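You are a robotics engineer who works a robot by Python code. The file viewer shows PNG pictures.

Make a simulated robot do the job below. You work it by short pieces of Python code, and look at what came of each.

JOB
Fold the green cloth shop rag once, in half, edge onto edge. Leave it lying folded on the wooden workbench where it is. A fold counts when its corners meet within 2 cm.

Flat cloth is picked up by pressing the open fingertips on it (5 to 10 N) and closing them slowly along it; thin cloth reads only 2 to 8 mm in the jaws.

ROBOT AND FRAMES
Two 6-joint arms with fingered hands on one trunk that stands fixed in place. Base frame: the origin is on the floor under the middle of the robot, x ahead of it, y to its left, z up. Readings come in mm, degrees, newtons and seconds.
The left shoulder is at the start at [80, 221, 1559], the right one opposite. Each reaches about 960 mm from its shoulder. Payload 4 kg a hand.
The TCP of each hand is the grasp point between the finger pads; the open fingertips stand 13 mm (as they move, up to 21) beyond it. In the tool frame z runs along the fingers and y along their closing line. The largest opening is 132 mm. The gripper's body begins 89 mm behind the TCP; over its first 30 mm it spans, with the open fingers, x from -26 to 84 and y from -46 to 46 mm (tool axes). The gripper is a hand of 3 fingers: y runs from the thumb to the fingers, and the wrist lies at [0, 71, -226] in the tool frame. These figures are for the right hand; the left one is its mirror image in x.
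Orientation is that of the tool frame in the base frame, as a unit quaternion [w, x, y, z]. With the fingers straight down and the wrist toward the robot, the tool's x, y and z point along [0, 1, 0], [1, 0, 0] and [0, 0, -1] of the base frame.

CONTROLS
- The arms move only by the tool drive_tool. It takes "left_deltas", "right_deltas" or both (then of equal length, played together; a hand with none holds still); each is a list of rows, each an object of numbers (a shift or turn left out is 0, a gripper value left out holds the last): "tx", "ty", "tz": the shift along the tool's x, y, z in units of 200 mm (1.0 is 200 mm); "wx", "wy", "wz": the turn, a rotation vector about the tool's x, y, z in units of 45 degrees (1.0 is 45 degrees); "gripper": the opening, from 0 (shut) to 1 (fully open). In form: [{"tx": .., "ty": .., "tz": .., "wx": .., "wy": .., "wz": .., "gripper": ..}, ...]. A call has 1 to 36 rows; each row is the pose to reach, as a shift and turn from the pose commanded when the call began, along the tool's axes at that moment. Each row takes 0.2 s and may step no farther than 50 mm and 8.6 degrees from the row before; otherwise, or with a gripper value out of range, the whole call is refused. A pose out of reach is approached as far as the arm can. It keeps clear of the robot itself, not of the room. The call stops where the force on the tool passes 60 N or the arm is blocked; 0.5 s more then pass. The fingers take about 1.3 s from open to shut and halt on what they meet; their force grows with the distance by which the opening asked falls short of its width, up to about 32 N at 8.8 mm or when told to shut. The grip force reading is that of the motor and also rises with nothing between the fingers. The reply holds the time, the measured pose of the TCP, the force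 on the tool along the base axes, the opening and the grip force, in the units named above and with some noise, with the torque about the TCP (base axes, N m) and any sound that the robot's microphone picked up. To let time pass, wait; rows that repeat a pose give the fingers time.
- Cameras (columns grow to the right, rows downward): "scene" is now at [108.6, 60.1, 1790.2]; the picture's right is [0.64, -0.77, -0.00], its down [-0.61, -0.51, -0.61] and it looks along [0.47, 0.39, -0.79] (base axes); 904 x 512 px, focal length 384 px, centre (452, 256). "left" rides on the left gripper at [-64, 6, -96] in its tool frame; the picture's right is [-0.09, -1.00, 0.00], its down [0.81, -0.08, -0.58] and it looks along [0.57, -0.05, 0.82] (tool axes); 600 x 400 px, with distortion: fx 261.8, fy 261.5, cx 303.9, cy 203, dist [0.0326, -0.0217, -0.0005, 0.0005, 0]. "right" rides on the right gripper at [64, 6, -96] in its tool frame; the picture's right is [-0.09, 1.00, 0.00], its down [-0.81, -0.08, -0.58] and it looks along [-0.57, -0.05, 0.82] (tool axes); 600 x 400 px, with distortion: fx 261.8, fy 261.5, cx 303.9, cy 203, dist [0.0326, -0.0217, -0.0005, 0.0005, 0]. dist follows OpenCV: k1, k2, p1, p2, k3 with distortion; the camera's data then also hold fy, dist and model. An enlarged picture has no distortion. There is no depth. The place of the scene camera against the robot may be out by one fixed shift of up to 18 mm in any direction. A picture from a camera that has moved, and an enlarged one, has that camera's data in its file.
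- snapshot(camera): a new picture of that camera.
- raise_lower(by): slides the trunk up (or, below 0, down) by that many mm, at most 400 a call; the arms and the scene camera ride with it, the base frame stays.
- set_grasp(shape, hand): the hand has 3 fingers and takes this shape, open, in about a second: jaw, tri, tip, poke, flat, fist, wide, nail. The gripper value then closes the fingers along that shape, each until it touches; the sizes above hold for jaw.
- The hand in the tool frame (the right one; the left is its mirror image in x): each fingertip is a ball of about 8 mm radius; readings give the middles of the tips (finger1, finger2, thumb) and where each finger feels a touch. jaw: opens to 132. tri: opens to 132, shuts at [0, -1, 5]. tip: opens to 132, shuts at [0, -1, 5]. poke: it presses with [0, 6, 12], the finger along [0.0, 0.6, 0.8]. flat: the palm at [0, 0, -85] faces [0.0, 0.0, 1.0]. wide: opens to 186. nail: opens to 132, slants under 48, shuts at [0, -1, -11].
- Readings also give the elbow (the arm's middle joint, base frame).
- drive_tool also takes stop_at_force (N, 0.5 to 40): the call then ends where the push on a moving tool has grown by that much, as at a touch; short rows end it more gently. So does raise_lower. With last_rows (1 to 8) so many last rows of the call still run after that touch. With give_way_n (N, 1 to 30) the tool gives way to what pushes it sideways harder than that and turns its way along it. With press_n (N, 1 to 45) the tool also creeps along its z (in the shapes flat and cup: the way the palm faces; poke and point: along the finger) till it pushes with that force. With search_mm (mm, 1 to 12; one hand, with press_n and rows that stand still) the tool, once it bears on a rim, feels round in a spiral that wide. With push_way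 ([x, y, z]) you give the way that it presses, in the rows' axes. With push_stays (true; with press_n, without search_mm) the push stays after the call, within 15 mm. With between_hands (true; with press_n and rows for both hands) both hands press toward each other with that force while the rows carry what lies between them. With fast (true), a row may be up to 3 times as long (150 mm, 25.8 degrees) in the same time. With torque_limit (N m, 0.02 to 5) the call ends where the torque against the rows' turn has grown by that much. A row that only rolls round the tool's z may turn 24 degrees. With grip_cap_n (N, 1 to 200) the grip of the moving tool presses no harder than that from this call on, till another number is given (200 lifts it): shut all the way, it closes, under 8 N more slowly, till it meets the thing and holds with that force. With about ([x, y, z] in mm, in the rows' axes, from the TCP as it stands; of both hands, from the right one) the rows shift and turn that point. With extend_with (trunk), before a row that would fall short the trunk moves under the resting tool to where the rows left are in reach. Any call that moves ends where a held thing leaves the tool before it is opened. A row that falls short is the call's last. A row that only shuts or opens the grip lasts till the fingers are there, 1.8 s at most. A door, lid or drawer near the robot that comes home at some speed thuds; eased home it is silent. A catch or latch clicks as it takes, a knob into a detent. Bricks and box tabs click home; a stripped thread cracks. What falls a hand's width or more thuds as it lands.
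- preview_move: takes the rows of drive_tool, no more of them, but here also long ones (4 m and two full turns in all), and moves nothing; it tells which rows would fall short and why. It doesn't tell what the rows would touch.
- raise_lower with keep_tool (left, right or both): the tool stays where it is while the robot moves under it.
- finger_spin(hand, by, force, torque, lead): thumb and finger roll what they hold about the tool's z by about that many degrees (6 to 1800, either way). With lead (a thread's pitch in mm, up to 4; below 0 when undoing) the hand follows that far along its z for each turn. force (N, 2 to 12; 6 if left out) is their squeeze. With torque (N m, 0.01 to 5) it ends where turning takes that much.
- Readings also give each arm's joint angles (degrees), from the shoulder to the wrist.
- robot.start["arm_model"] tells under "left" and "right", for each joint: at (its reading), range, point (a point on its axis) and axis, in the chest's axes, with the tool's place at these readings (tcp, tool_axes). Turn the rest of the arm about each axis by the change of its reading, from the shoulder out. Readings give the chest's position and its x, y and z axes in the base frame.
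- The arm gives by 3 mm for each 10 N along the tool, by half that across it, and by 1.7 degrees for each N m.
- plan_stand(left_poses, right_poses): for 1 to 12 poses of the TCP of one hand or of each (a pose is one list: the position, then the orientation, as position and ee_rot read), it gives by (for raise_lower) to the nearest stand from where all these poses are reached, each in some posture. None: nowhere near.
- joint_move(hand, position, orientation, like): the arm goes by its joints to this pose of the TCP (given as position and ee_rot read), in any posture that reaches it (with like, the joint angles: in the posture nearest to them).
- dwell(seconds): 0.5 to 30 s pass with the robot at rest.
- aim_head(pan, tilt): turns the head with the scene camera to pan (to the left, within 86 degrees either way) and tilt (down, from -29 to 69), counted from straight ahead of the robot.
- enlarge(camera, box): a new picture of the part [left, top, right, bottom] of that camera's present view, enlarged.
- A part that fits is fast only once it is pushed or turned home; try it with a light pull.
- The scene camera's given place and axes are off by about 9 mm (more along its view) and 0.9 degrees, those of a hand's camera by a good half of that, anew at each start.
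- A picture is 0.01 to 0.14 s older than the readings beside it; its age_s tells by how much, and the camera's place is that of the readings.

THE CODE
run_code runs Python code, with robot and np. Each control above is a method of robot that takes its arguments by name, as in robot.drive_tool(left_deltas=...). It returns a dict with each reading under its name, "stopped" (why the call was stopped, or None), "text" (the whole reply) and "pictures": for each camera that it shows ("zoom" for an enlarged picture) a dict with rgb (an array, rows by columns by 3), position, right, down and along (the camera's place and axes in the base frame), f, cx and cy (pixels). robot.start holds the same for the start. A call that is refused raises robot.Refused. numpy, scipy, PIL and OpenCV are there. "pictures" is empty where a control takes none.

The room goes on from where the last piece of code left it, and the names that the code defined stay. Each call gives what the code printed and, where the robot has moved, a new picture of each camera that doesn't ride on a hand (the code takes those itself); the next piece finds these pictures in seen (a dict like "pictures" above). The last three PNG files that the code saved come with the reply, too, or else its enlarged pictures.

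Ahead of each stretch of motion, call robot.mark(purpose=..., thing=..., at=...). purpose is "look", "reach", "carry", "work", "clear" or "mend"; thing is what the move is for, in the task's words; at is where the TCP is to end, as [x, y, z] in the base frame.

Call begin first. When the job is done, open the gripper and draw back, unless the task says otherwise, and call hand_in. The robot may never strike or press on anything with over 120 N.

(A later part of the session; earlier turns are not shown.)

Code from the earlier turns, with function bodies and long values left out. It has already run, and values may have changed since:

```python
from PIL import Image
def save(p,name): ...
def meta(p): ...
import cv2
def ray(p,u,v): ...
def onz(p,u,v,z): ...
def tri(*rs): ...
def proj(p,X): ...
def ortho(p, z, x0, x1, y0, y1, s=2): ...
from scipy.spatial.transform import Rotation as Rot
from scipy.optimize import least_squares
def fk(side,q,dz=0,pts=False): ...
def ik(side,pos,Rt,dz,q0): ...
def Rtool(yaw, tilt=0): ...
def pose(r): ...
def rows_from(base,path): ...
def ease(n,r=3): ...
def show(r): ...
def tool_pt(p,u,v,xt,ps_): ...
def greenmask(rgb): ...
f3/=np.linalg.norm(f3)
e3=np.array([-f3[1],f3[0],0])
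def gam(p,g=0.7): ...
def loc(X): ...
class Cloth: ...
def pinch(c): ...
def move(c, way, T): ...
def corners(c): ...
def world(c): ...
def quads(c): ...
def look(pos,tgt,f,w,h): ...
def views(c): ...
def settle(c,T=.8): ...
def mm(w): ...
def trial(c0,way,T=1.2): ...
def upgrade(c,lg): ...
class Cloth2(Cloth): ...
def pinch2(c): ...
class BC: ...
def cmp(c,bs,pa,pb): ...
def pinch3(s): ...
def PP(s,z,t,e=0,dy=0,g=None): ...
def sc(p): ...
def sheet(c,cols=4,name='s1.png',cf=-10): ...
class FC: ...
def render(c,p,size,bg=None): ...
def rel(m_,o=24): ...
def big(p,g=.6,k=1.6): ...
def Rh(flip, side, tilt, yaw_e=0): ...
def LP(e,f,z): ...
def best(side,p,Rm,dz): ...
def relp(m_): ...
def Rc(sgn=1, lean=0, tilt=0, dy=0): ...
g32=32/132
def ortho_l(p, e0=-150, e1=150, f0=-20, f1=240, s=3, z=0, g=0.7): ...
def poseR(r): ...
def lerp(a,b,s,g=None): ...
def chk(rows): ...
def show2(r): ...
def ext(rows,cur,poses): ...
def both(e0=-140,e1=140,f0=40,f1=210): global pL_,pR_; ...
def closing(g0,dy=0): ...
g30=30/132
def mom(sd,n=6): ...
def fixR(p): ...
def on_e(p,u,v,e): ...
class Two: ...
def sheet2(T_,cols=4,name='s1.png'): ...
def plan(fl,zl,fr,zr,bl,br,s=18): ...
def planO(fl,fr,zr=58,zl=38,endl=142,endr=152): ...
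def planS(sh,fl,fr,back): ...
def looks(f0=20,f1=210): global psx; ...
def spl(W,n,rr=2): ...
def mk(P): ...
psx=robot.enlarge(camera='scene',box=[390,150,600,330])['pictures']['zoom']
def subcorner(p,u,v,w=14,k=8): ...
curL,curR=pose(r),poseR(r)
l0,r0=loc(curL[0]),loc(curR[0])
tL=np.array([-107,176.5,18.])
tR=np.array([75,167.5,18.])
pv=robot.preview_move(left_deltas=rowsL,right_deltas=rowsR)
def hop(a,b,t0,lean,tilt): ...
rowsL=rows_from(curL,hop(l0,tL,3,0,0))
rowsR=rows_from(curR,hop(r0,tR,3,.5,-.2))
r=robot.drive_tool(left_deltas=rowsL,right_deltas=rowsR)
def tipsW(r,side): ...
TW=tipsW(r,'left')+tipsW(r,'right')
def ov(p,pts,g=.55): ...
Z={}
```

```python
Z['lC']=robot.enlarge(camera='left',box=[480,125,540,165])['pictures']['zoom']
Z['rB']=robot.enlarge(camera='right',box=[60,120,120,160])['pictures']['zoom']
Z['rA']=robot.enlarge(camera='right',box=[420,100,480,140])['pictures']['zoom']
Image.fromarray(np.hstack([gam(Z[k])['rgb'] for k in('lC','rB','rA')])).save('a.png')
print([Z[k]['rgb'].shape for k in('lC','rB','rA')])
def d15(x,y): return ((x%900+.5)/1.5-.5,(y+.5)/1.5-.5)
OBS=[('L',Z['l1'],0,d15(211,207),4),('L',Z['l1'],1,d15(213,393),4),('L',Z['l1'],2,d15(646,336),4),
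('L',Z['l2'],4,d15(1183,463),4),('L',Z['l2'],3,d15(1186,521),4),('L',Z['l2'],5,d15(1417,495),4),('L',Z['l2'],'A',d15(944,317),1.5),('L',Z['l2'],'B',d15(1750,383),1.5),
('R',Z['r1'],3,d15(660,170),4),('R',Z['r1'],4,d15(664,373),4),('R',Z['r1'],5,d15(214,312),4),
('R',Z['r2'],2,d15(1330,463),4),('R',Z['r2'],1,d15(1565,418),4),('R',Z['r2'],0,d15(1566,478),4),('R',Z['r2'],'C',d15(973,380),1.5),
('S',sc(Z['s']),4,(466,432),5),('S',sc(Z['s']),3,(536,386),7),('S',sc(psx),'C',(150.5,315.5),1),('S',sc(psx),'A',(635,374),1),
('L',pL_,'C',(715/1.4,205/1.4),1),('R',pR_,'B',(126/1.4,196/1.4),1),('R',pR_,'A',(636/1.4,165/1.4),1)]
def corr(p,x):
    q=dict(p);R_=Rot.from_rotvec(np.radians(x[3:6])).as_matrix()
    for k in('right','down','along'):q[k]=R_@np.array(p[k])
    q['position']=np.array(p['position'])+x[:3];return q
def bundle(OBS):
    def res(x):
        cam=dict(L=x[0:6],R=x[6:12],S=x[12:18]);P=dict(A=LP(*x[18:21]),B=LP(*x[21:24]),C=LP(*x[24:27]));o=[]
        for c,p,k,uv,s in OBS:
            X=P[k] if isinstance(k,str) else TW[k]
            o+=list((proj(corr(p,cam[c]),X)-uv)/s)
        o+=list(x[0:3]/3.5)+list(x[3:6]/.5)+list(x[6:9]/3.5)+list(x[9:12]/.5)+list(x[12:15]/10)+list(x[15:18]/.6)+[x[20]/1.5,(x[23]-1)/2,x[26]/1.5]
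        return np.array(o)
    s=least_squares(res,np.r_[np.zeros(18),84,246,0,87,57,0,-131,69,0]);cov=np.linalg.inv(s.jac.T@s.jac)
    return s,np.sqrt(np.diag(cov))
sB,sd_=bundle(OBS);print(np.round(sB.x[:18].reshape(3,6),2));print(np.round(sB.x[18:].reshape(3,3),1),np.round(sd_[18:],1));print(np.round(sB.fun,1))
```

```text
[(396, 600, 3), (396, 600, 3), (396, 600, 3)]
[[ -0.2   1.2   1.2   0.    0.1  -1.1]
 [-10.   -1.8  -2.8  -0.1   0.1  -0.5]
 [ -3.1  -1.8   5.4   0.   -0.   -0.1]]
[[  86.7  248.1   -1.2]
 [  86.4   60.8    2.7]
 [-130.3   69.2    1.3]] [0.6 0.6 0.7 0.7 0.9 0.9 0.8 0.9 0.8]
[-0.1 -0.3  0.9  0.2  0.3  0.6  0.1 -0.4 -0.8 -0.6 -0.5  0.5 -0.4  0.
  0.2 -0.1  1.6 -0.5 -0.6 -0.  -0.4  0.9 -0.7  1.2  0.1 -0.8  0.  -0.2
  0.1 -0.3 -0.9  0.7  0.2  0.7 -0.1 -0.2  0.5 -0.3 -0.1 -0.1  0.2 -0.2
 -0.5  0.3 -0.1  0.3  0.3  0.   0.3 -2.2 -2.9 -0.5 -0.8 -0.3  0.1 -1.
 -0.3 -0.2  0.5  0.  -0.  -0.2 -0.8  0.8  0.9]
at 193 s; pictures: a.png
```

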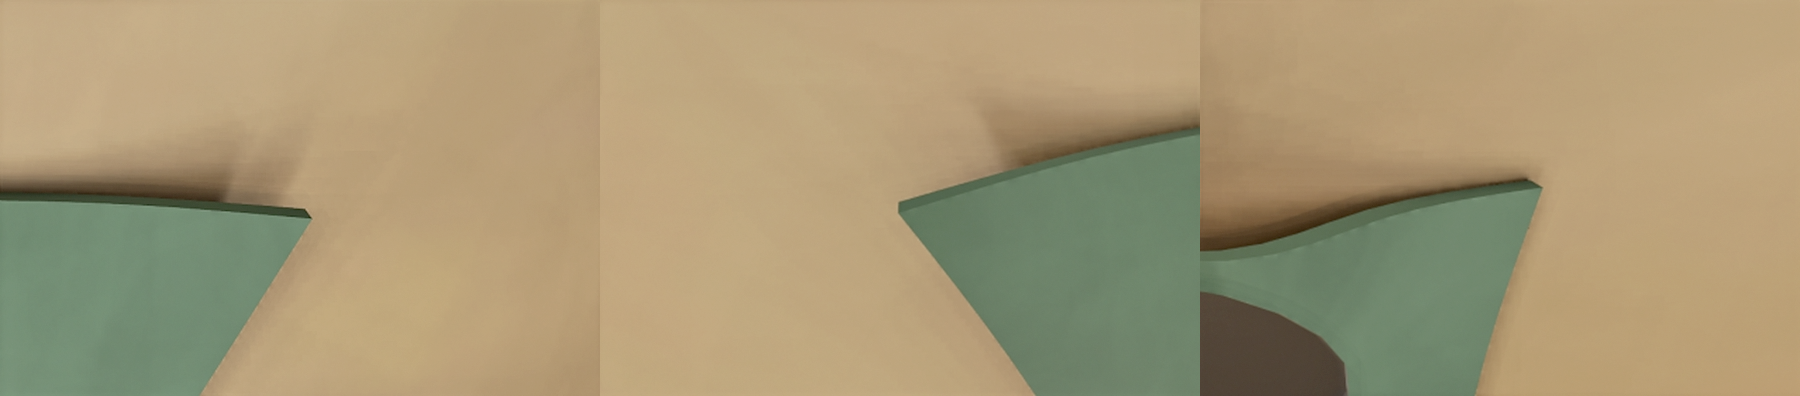

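```python
OBS2=OBS[:-3]+[('L',Z['lC'],'C',(311,218),3),('R',Z['rB'],'B',(298,212),3),('R',Z['rA'],'A',(342,187),3)]
sB,sd_=bundle(OBS2);print(np.round(sB.x[:18].reshape(3,6),2));print(np.round(sB.x[18:].reshape(3,3),1))
def axes(p): return np.stack([p['right'],p['down'],p['along']],1)
CAL={'L':(axes(pL_).T@sB.x[0:3],axes(pL_).T@sB.x[3:6]),'R':(axes(pR_).T@sB.x[6:9],axes(pR_).T@sB.x[9:12])}
XS=sB.x[12:18].copy()
def cc(p,c):
    if c=='S': return corr(sc(p),XS)
    A_=axes(p);return corr(p,np.r_[A_@CAL[c][0],A_@CAL[c][1]])
def looks(f0=20,f1=210,box=[420,200,590,330]):
    global psx
    both();Image.fromarray(np.hstack([ortho_l(cc(pL_,'L'),-150,140,f0,f1),ortho_l(cc(pR_,'R'),-150,140,f0,f1)])).save('o1.png')
    psx=robot.enlarge(camera='scene',box=box)['pictures']['zoom'];save(gam(psx),'z2.png')
Image.fromarray(np.hstack([ortho_l(cc(pL_,'L'),-150,140,40,270),ortho_l(cc(pR_,'R'),-150,140,40,270)])).save('o1.png')
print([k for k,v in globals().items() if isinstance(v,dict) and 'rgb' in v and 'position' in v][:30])
```

```text
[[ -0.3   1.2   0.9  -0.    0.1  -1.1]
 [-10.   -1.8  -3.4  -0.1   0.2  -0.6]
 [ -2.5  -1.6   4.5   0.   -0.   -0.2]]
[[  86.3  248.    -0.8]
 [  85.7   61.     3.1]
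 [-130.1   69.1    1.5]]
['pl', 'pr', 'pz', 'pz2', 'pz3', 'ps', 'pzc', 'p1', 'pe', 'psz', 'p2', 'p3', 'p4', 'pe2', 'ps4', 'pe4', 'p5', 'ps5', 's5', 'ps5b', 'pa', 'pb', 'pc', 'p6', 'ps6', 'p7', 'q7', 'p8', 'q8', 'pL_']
at 193 s; pictures: o1.png
```

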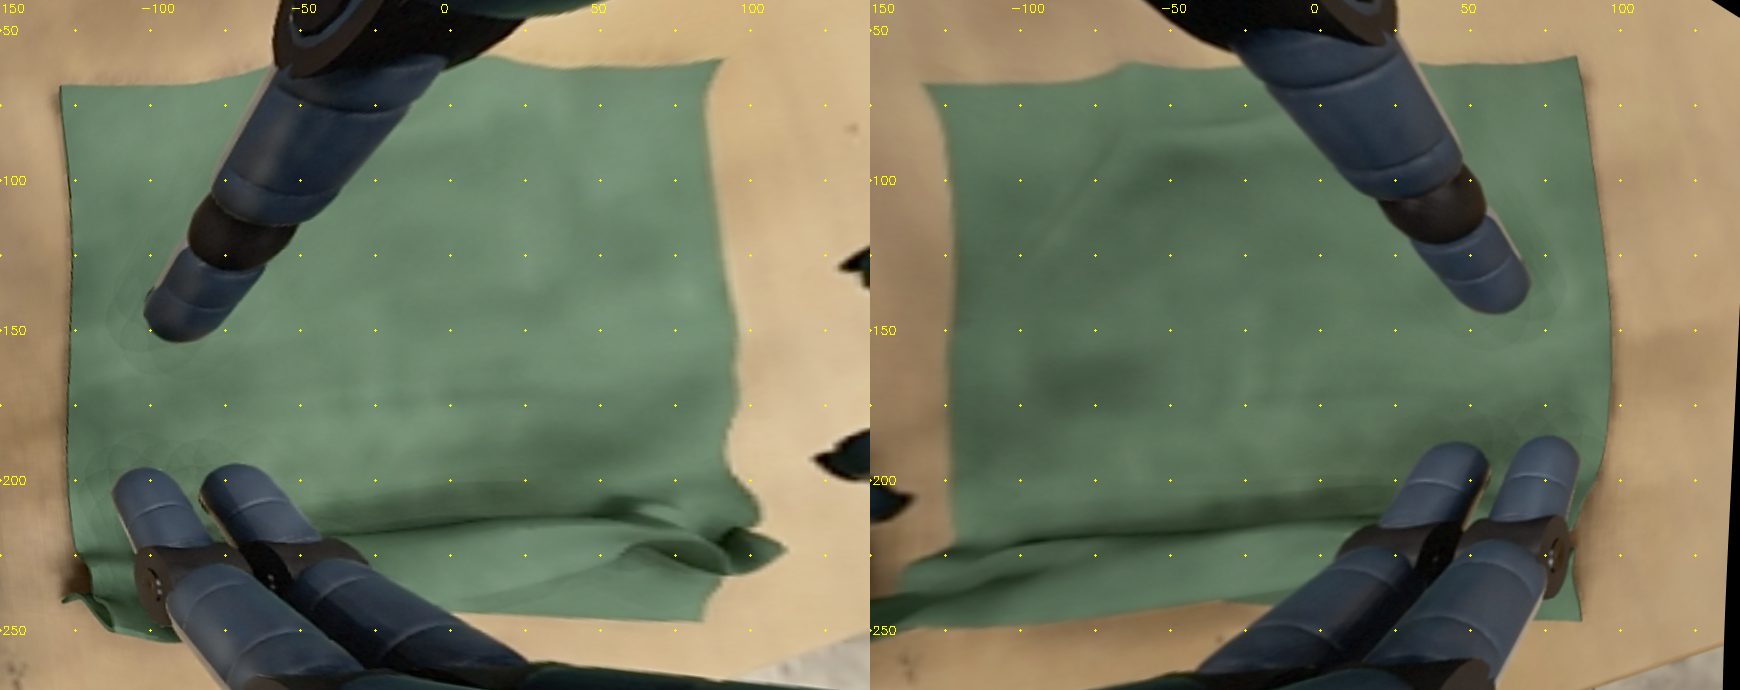

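```python
curL,curR=pose(r),poseR(r)
TL=(LP(-106,180,16.5),Rc(1,0,0,3));TR=(LP(73,172.7,17),Rc(1,.5,-.2,3))
ss=[.3,.65,.9,1]
rowsL=rows_from(curL,[lerp(curL,TL,s) for s in ss]);rowsR=rows_from(curR,[lerp(curR,TR,s) for s in ss])
robot.mark(purpose='reach',thing='middle line of the green rag',at=[float(x) for x in LP(-106,180,13)])
r=robot.drive_tool(left_deltas=rowsL,right_deltas=rowsR);show2(r)
def att(R_):
    z=-R_[:,2];y=R_[:,1]
    return 'lean %.2f tilt %.2f dy %.1f'%(np.degrees(np.arcsin(-z@e3)),np.degrees(np.arcsin(z@f3)),np.degrees(np.arctan2(y@e3,y@f3)))
print(att(pose(r)[1]),'|',att(poseR(r)[1]))
print([np.round(loc(X),1) for X in tipsW(r,'left')+tipsW(r,'right')])
print(r['left_moment'],r['right_moment'])
r_free=r
```

```text
stopped None t 194.5 chest [2.8, 2.0, 1382.0]
left loc [-106.2  179.2   17.4] F [-0.2, -0.1, 0.6] None gap 29.9 grip 0.1 tips [[-12.4, 22.9, 4.6], [12.1, 23.0, 5.4], [-0.2, -24.4, 3.7]] q [2.0, -4.5, 0.0, 121.5, -38.2, -100.0, -120.1] elbow [87.5, 221.2, 1008.6]
right loc [ 72. 170.  15.] F [0.1, 0.0, 0.3] None gap 29.9 grip 0.1 tips [[11.9, 23.1, 4.8], [-11.7, 22.3, 5.4], [0.4, -23.6, 4.4]] q [-38.9, 46.9, 0.0, 44.7, 25.4, -59.5, 137.7] elbow [315.3, -31.8, 1152.6]
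lean 0.18 tilt -0.32 dy 3.1 | lean 0.34 tilt 0.07 dy 3.1
[array([-117.3,  202.7,   12.9]), array([-92.9, 201.5,  12.2]), array([-107.7,  154.8,   13.6]), array([ 85.2, 192.4,  10.3]), array([ 61.5, 192.9,   9.5]), array([ 71.1, 146.4,  10.6])]
[0.0, 0.04, -0.01] [-0.02, -0.03, -0.03]
at 195 s; pictures: scene
```

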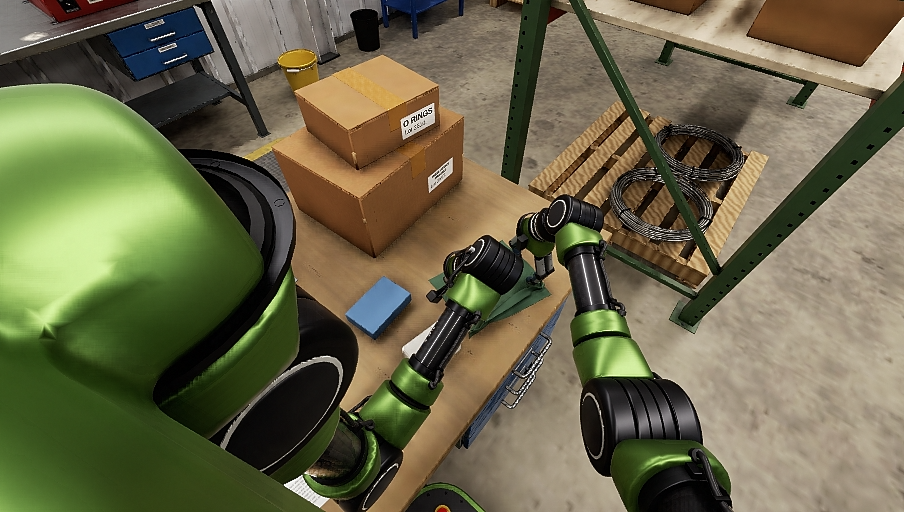

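```python
robot.mark(purpose='work',thing='green cloth shop rag',at=[float(x) for x in LP(-106,180,12)])
r=robot.drive_tool(left_deltas=[dict(ty=.6/200)]*7,right_deltas=[dict(ty=2.3/200)]*7,press_n=7);show2(r)
print(r['text'])
def bal(r):
    for s_,P in(('left',pose),('right',poseR)):
        F=np.array(r[s_+'_wrist_force']);M=np.array(r[s_+'_moment'])
        print(s_,att(P(r)[1]),'F(e,f,z)',np.round([F@e3,F@f3,F[2]],1),'load centre f %.0f e %.0f'%(-(M@e3)*1000/F[2],(M@f3)*1000/F[2]))
bal(r);looks(40,270)
```

```text
stopped None t 196.2 chest [2.0, 0.4, 1382.5]
left loc [-105.9  181.    12.1] F [-0.8, -0.2, 7.7] [-0.08, 0.01, 5.56] gap 31.1 grip 0.0 tips [[-12.4, 22.9, 4.6], [12.1, 23.0, 5.4], [-0.2, -24.4, 3.7]] q [1.9, -4.8, 0.0, 120.8, -38.2, -99.2, -119.5] elbow [86.5, 219.5, 1003.4]
right loc [ 72.2 172.5  13. ] F [-0.1, -0.5, 7.4] [-0.55, -0.48, 6.2] gap 30.1 grip 0.1 tips [[11.9, 23.1, 4.8], [-11.7, 22.3, 5.4], [0.4, -23.6, 4.4]] q [-38.8, 46.9, 0.0, 44.0, 25.5, -59.0, 137.4] elbow [311.7, -30.7, 1157.3]
time_s: 196.2
left_position: [431.1, 299.4, 895.1]
left_ee_rot: [0.002, 0.991, -0.136, 0.001]
left_wrist_force: [-0.8, -0.2, 7.7]
left_mean force: [-0.08, 0.01, 5.56]
left_moment: [0.04, 0.03, -0.05]
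left_finger_gap: 31.1
left_grip_force: 0.0
left_shape: jaw
left_fingertips: [[-12.4, 22.9, 4.6], [12.1, 23.0, 5.4], [-0.2, -24.4, 3.7]]
left_joint angles: [1.9, -4.8, 0.0, 120.8, -38.2, -99.2, -119.5]
left_elbow: [86.5, 219.5, 1003.4]
right_position: [602.5, 250.1, 896.0]
right_ee_rot: [0.001, 0.99, -0.138, 0.003]
right_wrist_force: [-0.1, -0.5, 7.4]
right_mean force: [-0.55, -0.48, 6.2]
right_moment: [-0.14, 0.05, 0.02]
right_finger_gap: 30.1
right_grip_force: 0.1
right_shape: jaw
right_fingertips: [[11.9, 23.1, 4.8], [-11.7, 22.3, 5.4], [0.4, -23.6, 4.4]]
right_joint angles: [-38.8, 46.9, 0.0, 44.0, 25.5, -59.0, 137.4]
right_elbow: [311.7, -30.7, 1157.3]
left joints allow a turn about the tool's z of: [50.0, -20.0]
right joints allow a turn about the tool's z of: [20.0, -30.0]
trunk travel left (down, up): [-636.0, 204.0]
chest position: [2.0, 0.4, 1382.5]
chest axes: [[1.0, 0.0, -0.0011], [0.0, 1.0, -0.0007], [0.0011, 0.0007, 1.0]]
head pan, tilt: [39.8, 52.1]
left lean 0.16 tilt -0.20 dy 3.1 F(e,f,z) [-0.7  0.4  7.7] load centre f -4 e -5
right lean 0.36 tilt -0.05 dy 2.9 F(e,f,z) [0.1 0.5 7.4] load centre f 20 e -0
at 196 s; pictures: scene, l1.png, o1.png, z2.png
```

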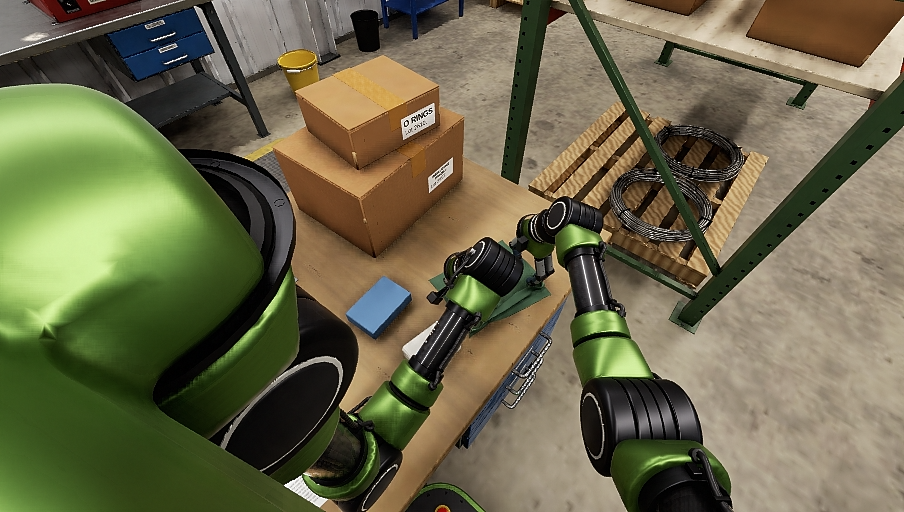

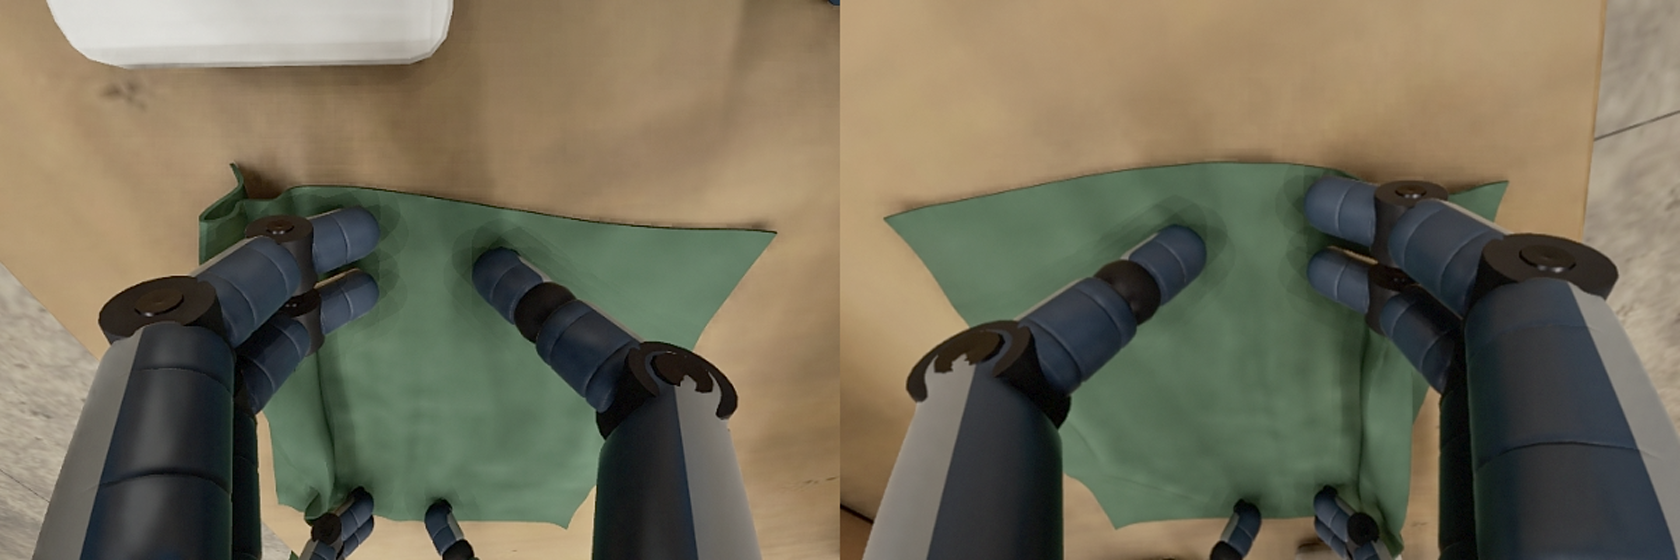

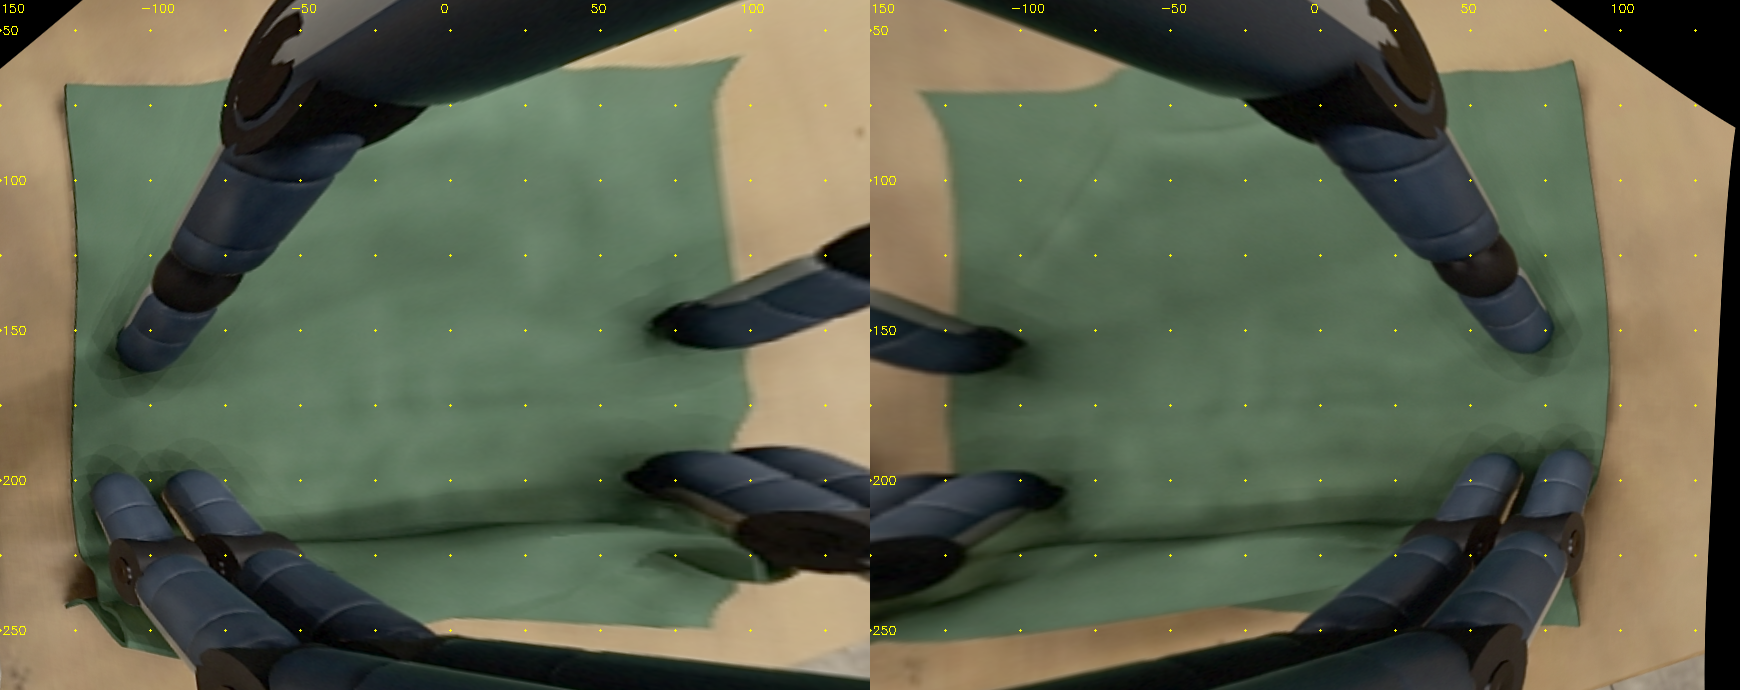

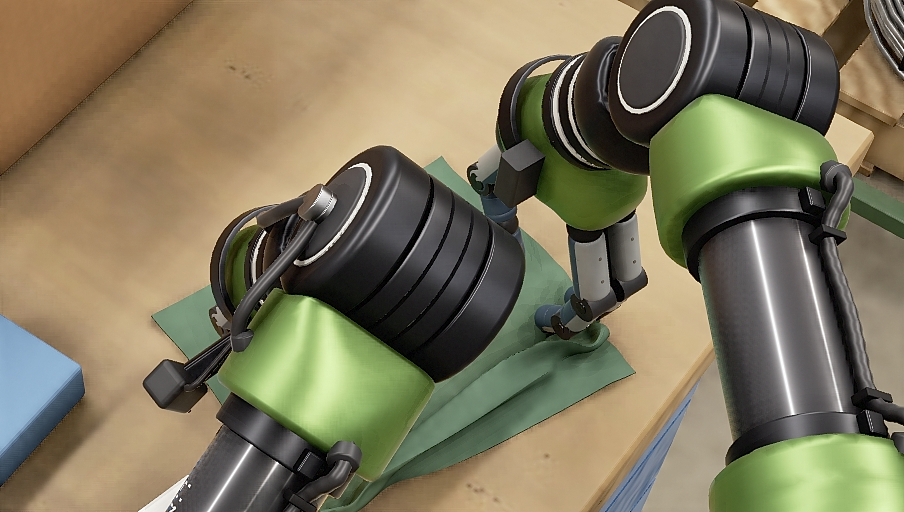

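```python
r=robot.drive_tool(right_deltas=[dict(wx=-.8/45)]*4,press_n=7);show2(r);bal(r);print(r['left_moment'],r['right_moment'])
```

```text
stopped None t 197.6 chest [2.1, 0.4, 1382.5]
left loc [-105.9  181.3   12.3] F [0.6, -0.1, 8.0] [0.22, 0.13, 7.46] gap 29.7 grip 0.0 tips [[-12.8, 22.3, 5.2], [12.1, 23.0, 5.4], [-0.2, -24.4, 3.7]] q [2.0, -4.7, 0.0, 120.8, -38.1, -99.3, -119.6] elbow [86.5, 219.5, 1003.4]
right loc [ 72.2 172.2  12.9] F [-0.5, 1.5, 5.9] [-0.3, 0.54, 7.15] gap 30.2 grip 0.1 tips [[11.9, 23.1, 4.8], [-11.7, 22.3, 5.4], [0.4, -23.6, 4.4]] q [-39.0, 47.4, 0.0, 43.3, 24.8, -58.9, 137.7] elbow [311.7, -29.8, 1152.6]
left lean 0.18 tilt -0.32 dy 3.1 F(e,f,z) [ 0.6 -0.1  8. ] load centre f 5 e -7
right lean 0.58 tilt -0.59 dy 2.9 F(e,f,z) [-1.  -1.3  5.9] load centre f 7 e 6
[-0.02, 0.07, -0.01] [-0.05, -0.02, 0.0]
at 198 s; pictures: scene
```

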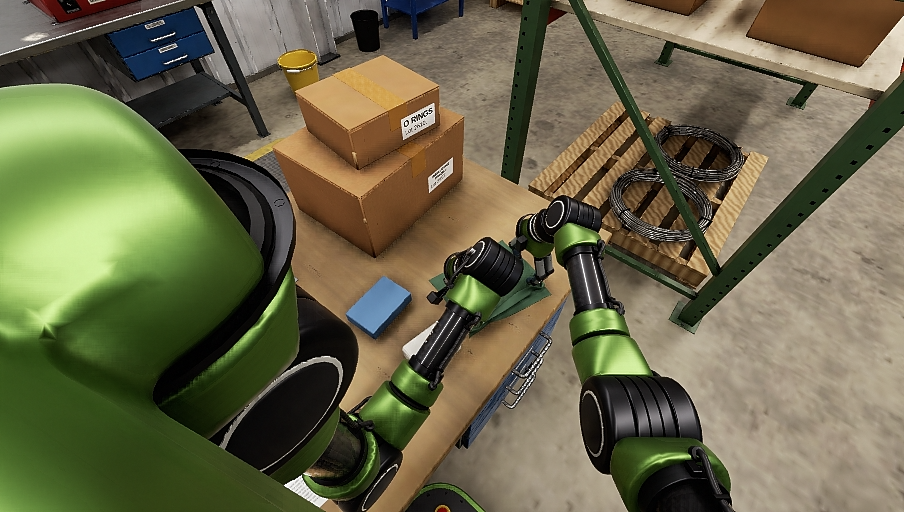

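```python
cl=[dict()]*1+[dict(gripper=float(g30*(1-i/9))) for i in range(1,10)]+[dict(gripper=0.)]*2
r=robot.drive_tool(left_deltas=[{**d,'tx':0.} for d in cl],right_deltas=[{**d,'wx':-.2/45} for d in cl],press_n=7);show2(r);bal(r)
looks(40,270)
```

```text
stopped None t 203.4 chest [2.5, 0.5, 1382.5]
left loc [-105.7  179.3    9.1] F [2.6, -0.1, 5.8] [0.21, -0.21, 6.36] gap 7.3 grip 32.5 tips [[-12.2, 4.8, 1.9], [10.9, 4.1, 1.8], [0.2, -6.3, -0.1]] q [1.9, -4.9, 0.0, 120.4, -38.1, -98.8, -119.1] elbow [87.1, 222.6, 1006.0]
right loc [ 71.2 172.7   9.4] F [-1.7, 0.4, 8.1] [-0.29, -0.13, 6.48] gap 5.5 grip 32.1 tips [[12.3, 4.7, 2.5], [-11.7, 5.2, 3.7], [-0.3, -6.1, 0.8]] q [-39.0, 47.2, 0.0, 43.2, 24.9, -58.9, 137.5] elbow [315.0, -33.8, 1156.3]
left lean 0.27 tilt -0.18 dy 3.1 F(e,f,z) [ 2.5 -0.7  5.8] load centre f -0 e -9
right lean 0.47 tilt -0.61 dy 3.0 F(e,f,z) [-1.7  0.2  8.1] load centre f 2 e -3
at 203 s; pictures: scene, l1.png, o1.png, z2.png
```

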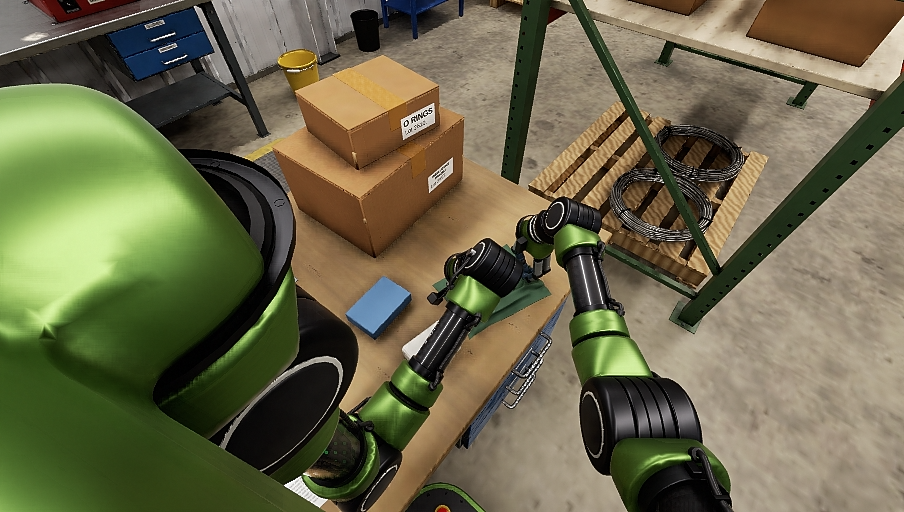

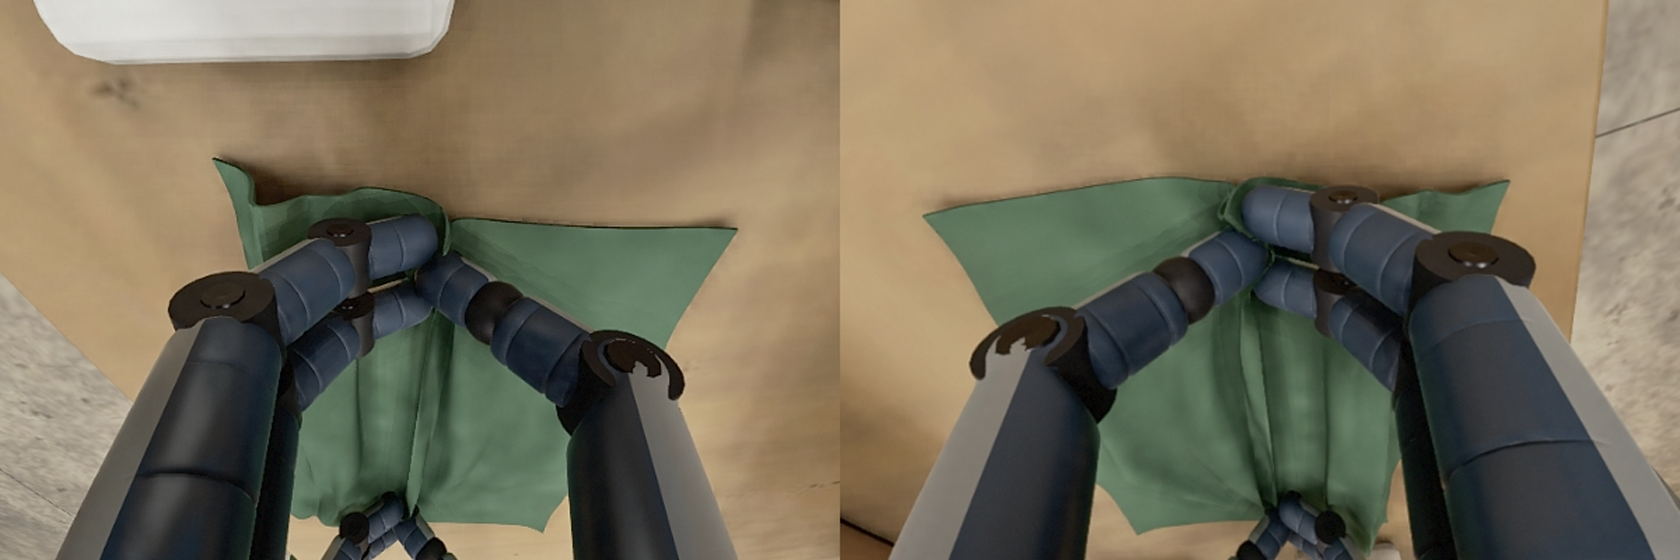

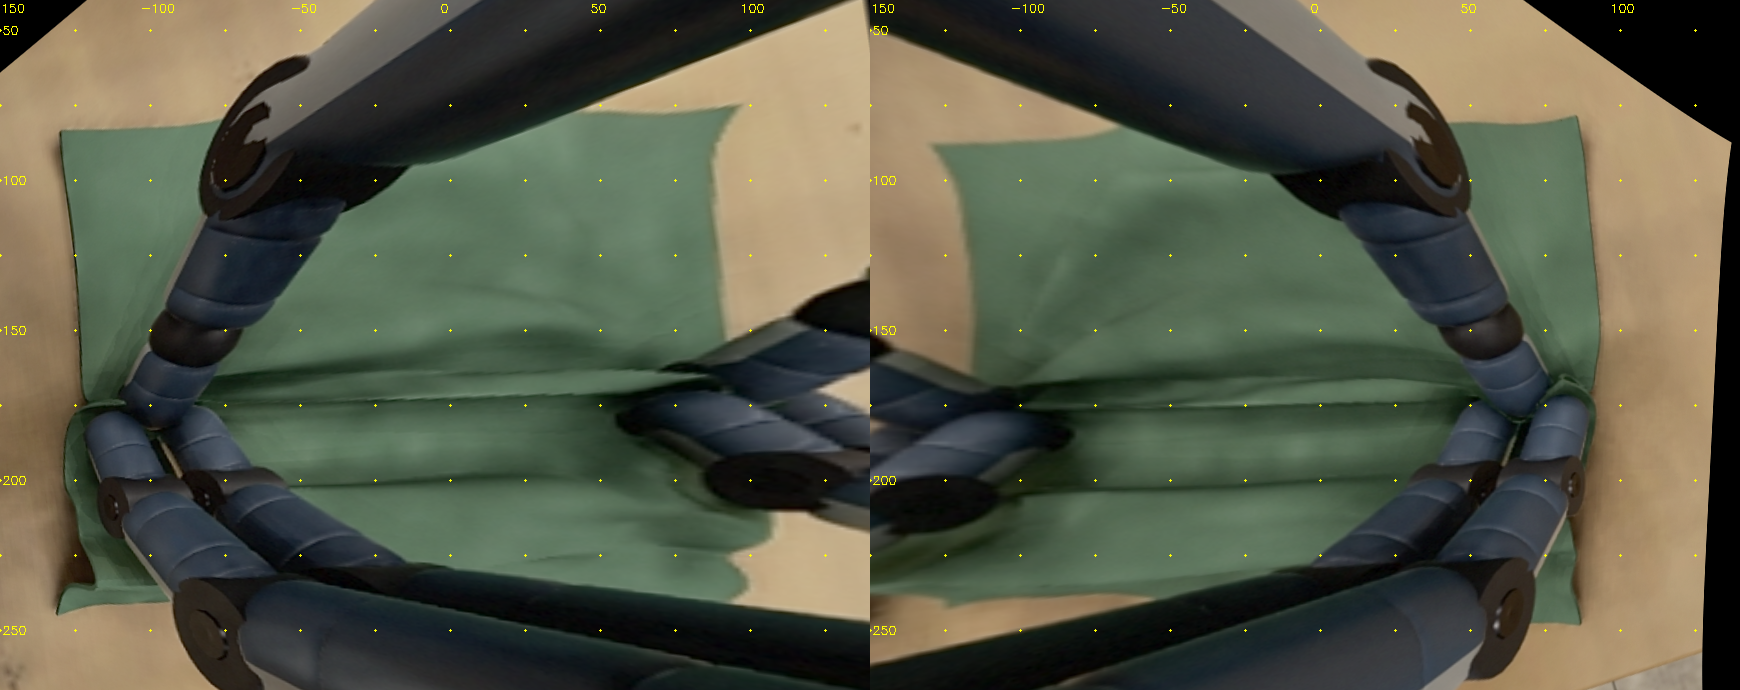

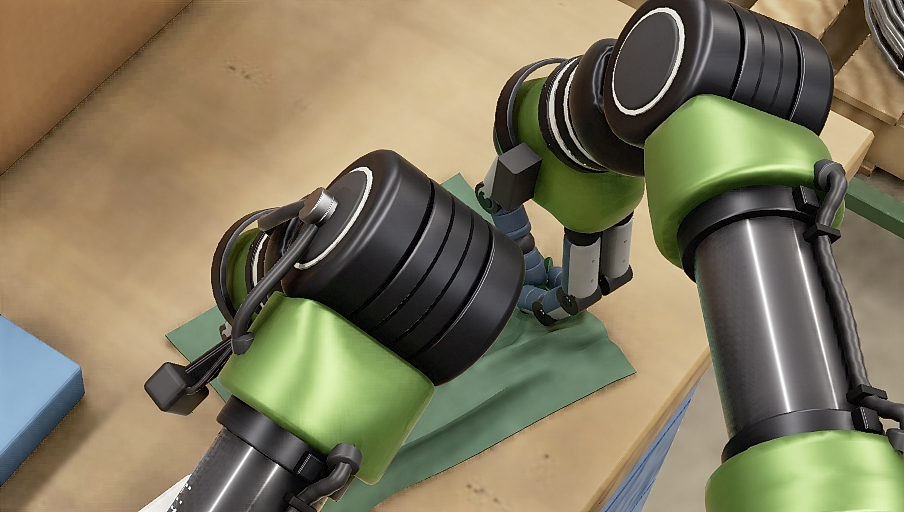

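```python
for side,e_,pts in (('right',85,[(30,122,25),(30,122,30),(30,122,35),(45,122,28),(90,70,30),(160,20,35),(160,20,45)]),('left',-92,[(30,122,25),(30,122,30),(90,70,30),(160,20,35),(160,20,45)])):
    for f_,z_,t_ in pts:
        q,e=best(side,LP(e_,f_,z_),Rc(1,0,t_),-177)
        print(side,f_,z_,t_,np.round(q,0),round(e,1))
# finger joints in the tool frame
pT,RT=pose(r);pc_=cc(pL_,'L')
for nm,(u,v) in dict(dist=(338,232),mid=(222,298)).items():
    o,d=ray(pc_,u/1.4,v/1.4);o=RT.T@(o-pT);d=RT.T@d;print(nm,np.round(o+d*(-22-o[0])/d[0],1))
curL,curR=pose(r),poseR(r);l0,r0=loc(curL[0]),loc(curR[0]);print(np.linalg.norm(l0-r0))
```

```text
right 30 122 25 [-41.  68.   0.  12.  59. -33. 111.] 2.0
right 30 122 30 [-40.  60.   0.  26.  60. -34. 113.] 0.0
right 30 122 35 [-39.  56.   0.  32.  66. -34. 109.] 0.0
right 45 122 28 [-39.  56.   0.  35.  51. -39. 122.] 0.0
right 90 70 30 [-37.  44.   0.  48.  55. -40. 119.] 0.0
right 160 20 35 [-32.  30.   0.  61.  66. -42. 110.] 0.0
right 160 20 45 [-31.  28.   0.  59.  86. -40.  91.] 0.0
left 30 122 25 [  10.    4.    0.  121.  -53.  -84. -134.] 0.0
left 30 122 30 [   8.    2.    0.  121.  -58.  -80. -131.] 0.0
left 90 70 30 [  -1.   -4.    0.  119.  -64.  -83. -119.] 0.0
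left 160 20 35 [ -15.   -9.    0.  112.  -75.  -90. -104.] 0.0
left 160 20 45 [-19.  -9.   0. 107. -85. -91. -97.] 0.0
dist [-22.   23.8 -16.8]
mid [-22.   38.9 -45.2]
176.98759843559662
at 203 s; pictures: none, as the robot has not moved
```

```python
def mk2(P): return [(LP(a[0],a[1],a[2]),Rc(1,a[4],a[3],a[5]),None) for a in P]
WL=[[*l0,-.2,.2,3],[-104.5,177,36,3,0,2.7],[-101,159,80,11,0,2],[-96,116,114,20,0,1],[-92.5,70,124,27,0,.3],[-92,38,125,30,0,0]]
WR=[[*r0,-.6,.5,3],[72.4,171,36,3,.5,2.7],[76,154,80,11,.5,2],[81,113,114,21,.5,1],[84.5,69,124,28,.5,.3],[85,38,125,32,.5,0]]
PL,PR=spl(WL,14,3),spl(WR,14,3)
rowsL=rows_from(curL,mk2(PL));rowsR=rows_from(curR,mk2(PR))
print(chk(rowsL),chk(rowsR),np.round(np.linalg.norm(PL[:,:3]-PR[:,:3],axis=1),1))
pv=robot.preview_move(left_deltas=rowsL,right_deltas=rowsR);print(pv['text'])
if pv['text'].startswith('every row is in reach'):
    robot.mark(purpose='work',thing='green cloth shop rag',at=[float(x) for x in LP(-92,38,123)])
    r=robot.drive_tool(left_deltas=rowsL,right_deltas=rowsR);show2(r)
    both();psx=robot.enlarge(camera='scene',box=[390,160,580,320])['pictures']['zoom'];save(gam(psx),'z2.png')
```

```text
(np.float64(19.2), np.float64(3.4)) (np.float64(18.8), np.float64(3.5)) [177.  177.  177.  177.  177.  176.9 176.9 176.9 176.9 177.  177.  177.
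 177.  177. ]
every row is in reach
left fingertips at the last pose, as now bent (base frame): [[479.0, 430.0, 1001.0], [501.0, 422.0, 1001.0], [493.0, 434.0, 1008.0]]
right fingertips at the last pose, as now bent (base frame): [[669.0, 367.0, 998.0], [646.0, 375.0, 998.0], [660.0, 379.0, 1006.0]]
stopped None t 206.7 chest [3.1, 1.4, 1382.1]
left loc [-91.   38.5 121.6] F [0.8, -0.3, 0.0] None gap 6.6 grip 32.4 tips [[-12.2, 4.8, 1.9], [10.9, 4.1, 1.8], [0.3, -5.0, -0.2]] q [6.9, 1.7, 0.0, 122.0, -58.7, -81.3, -130.9] elbow [127.7, 227.6, 1008.3]
right loc [ 85.3  37.8 119.9] F [-0.2, 0.5, 0.2] None gap 5.5 grip 32.0 tips [[12.3, 4.7, 2.5], [-11.7, 5.2, 3.7], [0.3, -5.0, 1.4]] q [-39.5, 53.6, 0.0, 37.5, 56.6, -36.3, 118.0] elbow [329.0, -15.1, 1191.2]
at 210 s; pictures: scene, l1.png, z2.png
```

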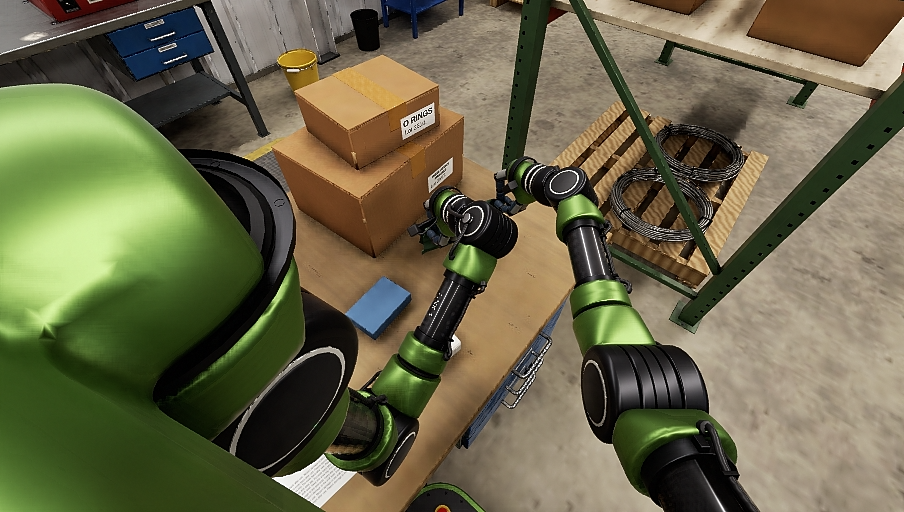

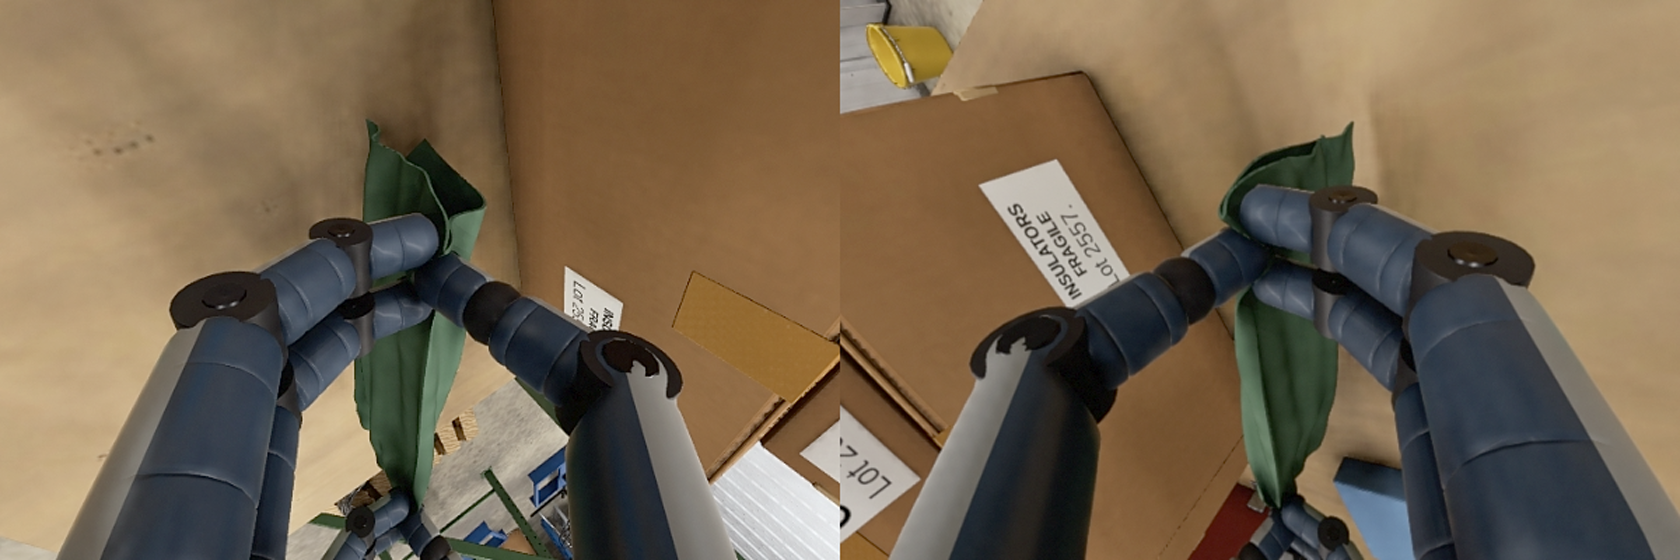

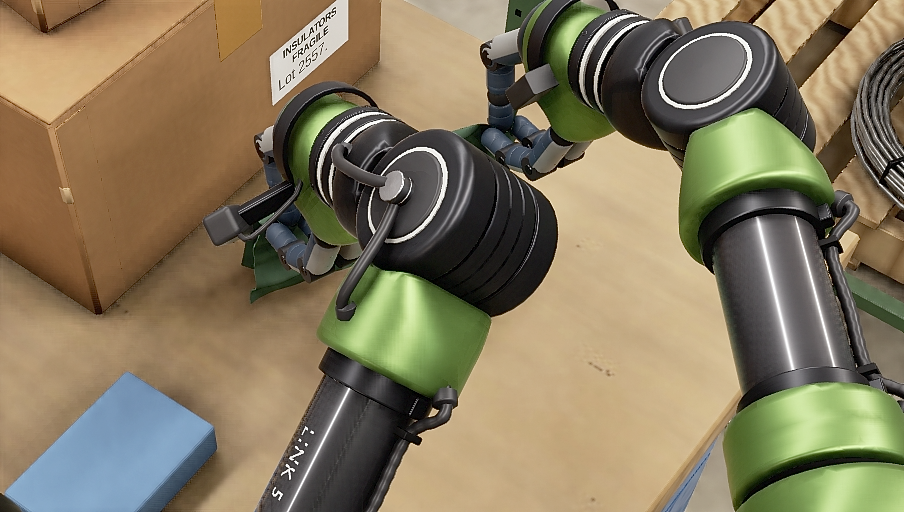

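```python
Z['l']=robot.enlarge(camera='left',box=[210,70,390,190])['pictures']['zoom']
Z['r']=robot.enlarge(camera='right',box=[230,70,410,190])['pictures']['zoom']
Image.fromarray(cv2.resize(np.hstack([gam(Z['l'],.5)['rgb'],gam(Z['r'],.5)['rgb']]),None,fx=1.5,fy=1.5,interpolation=cv2.INTER_CUBIC)).save('a.png')
Z['l2']=robot.enlarge(camera='left',box=[170,205,440,385])['pictures']['zoom']
Z['r2']=robot.enlarge(camera='right',box=[180,200,450,380])['pictures']['zoom']
Image.fromarray(cv2.resize(np.hstack([gam(Z['l2'],.5)['rgb'],gam(Z['r2'],.5)['rgb']]),None,fx=1.5,fy=1.5,interpolation=cv2.INTER_CUBIC)).save('b.png')
Z['s']=robot.enlarge(camera='scene',box=[410,220,480,260])['pictures']['zoom'];save(gam(Z['s'],.5),'c.png')
```

```text
at 217 s; pictures: a.png, b.png, c.png
```

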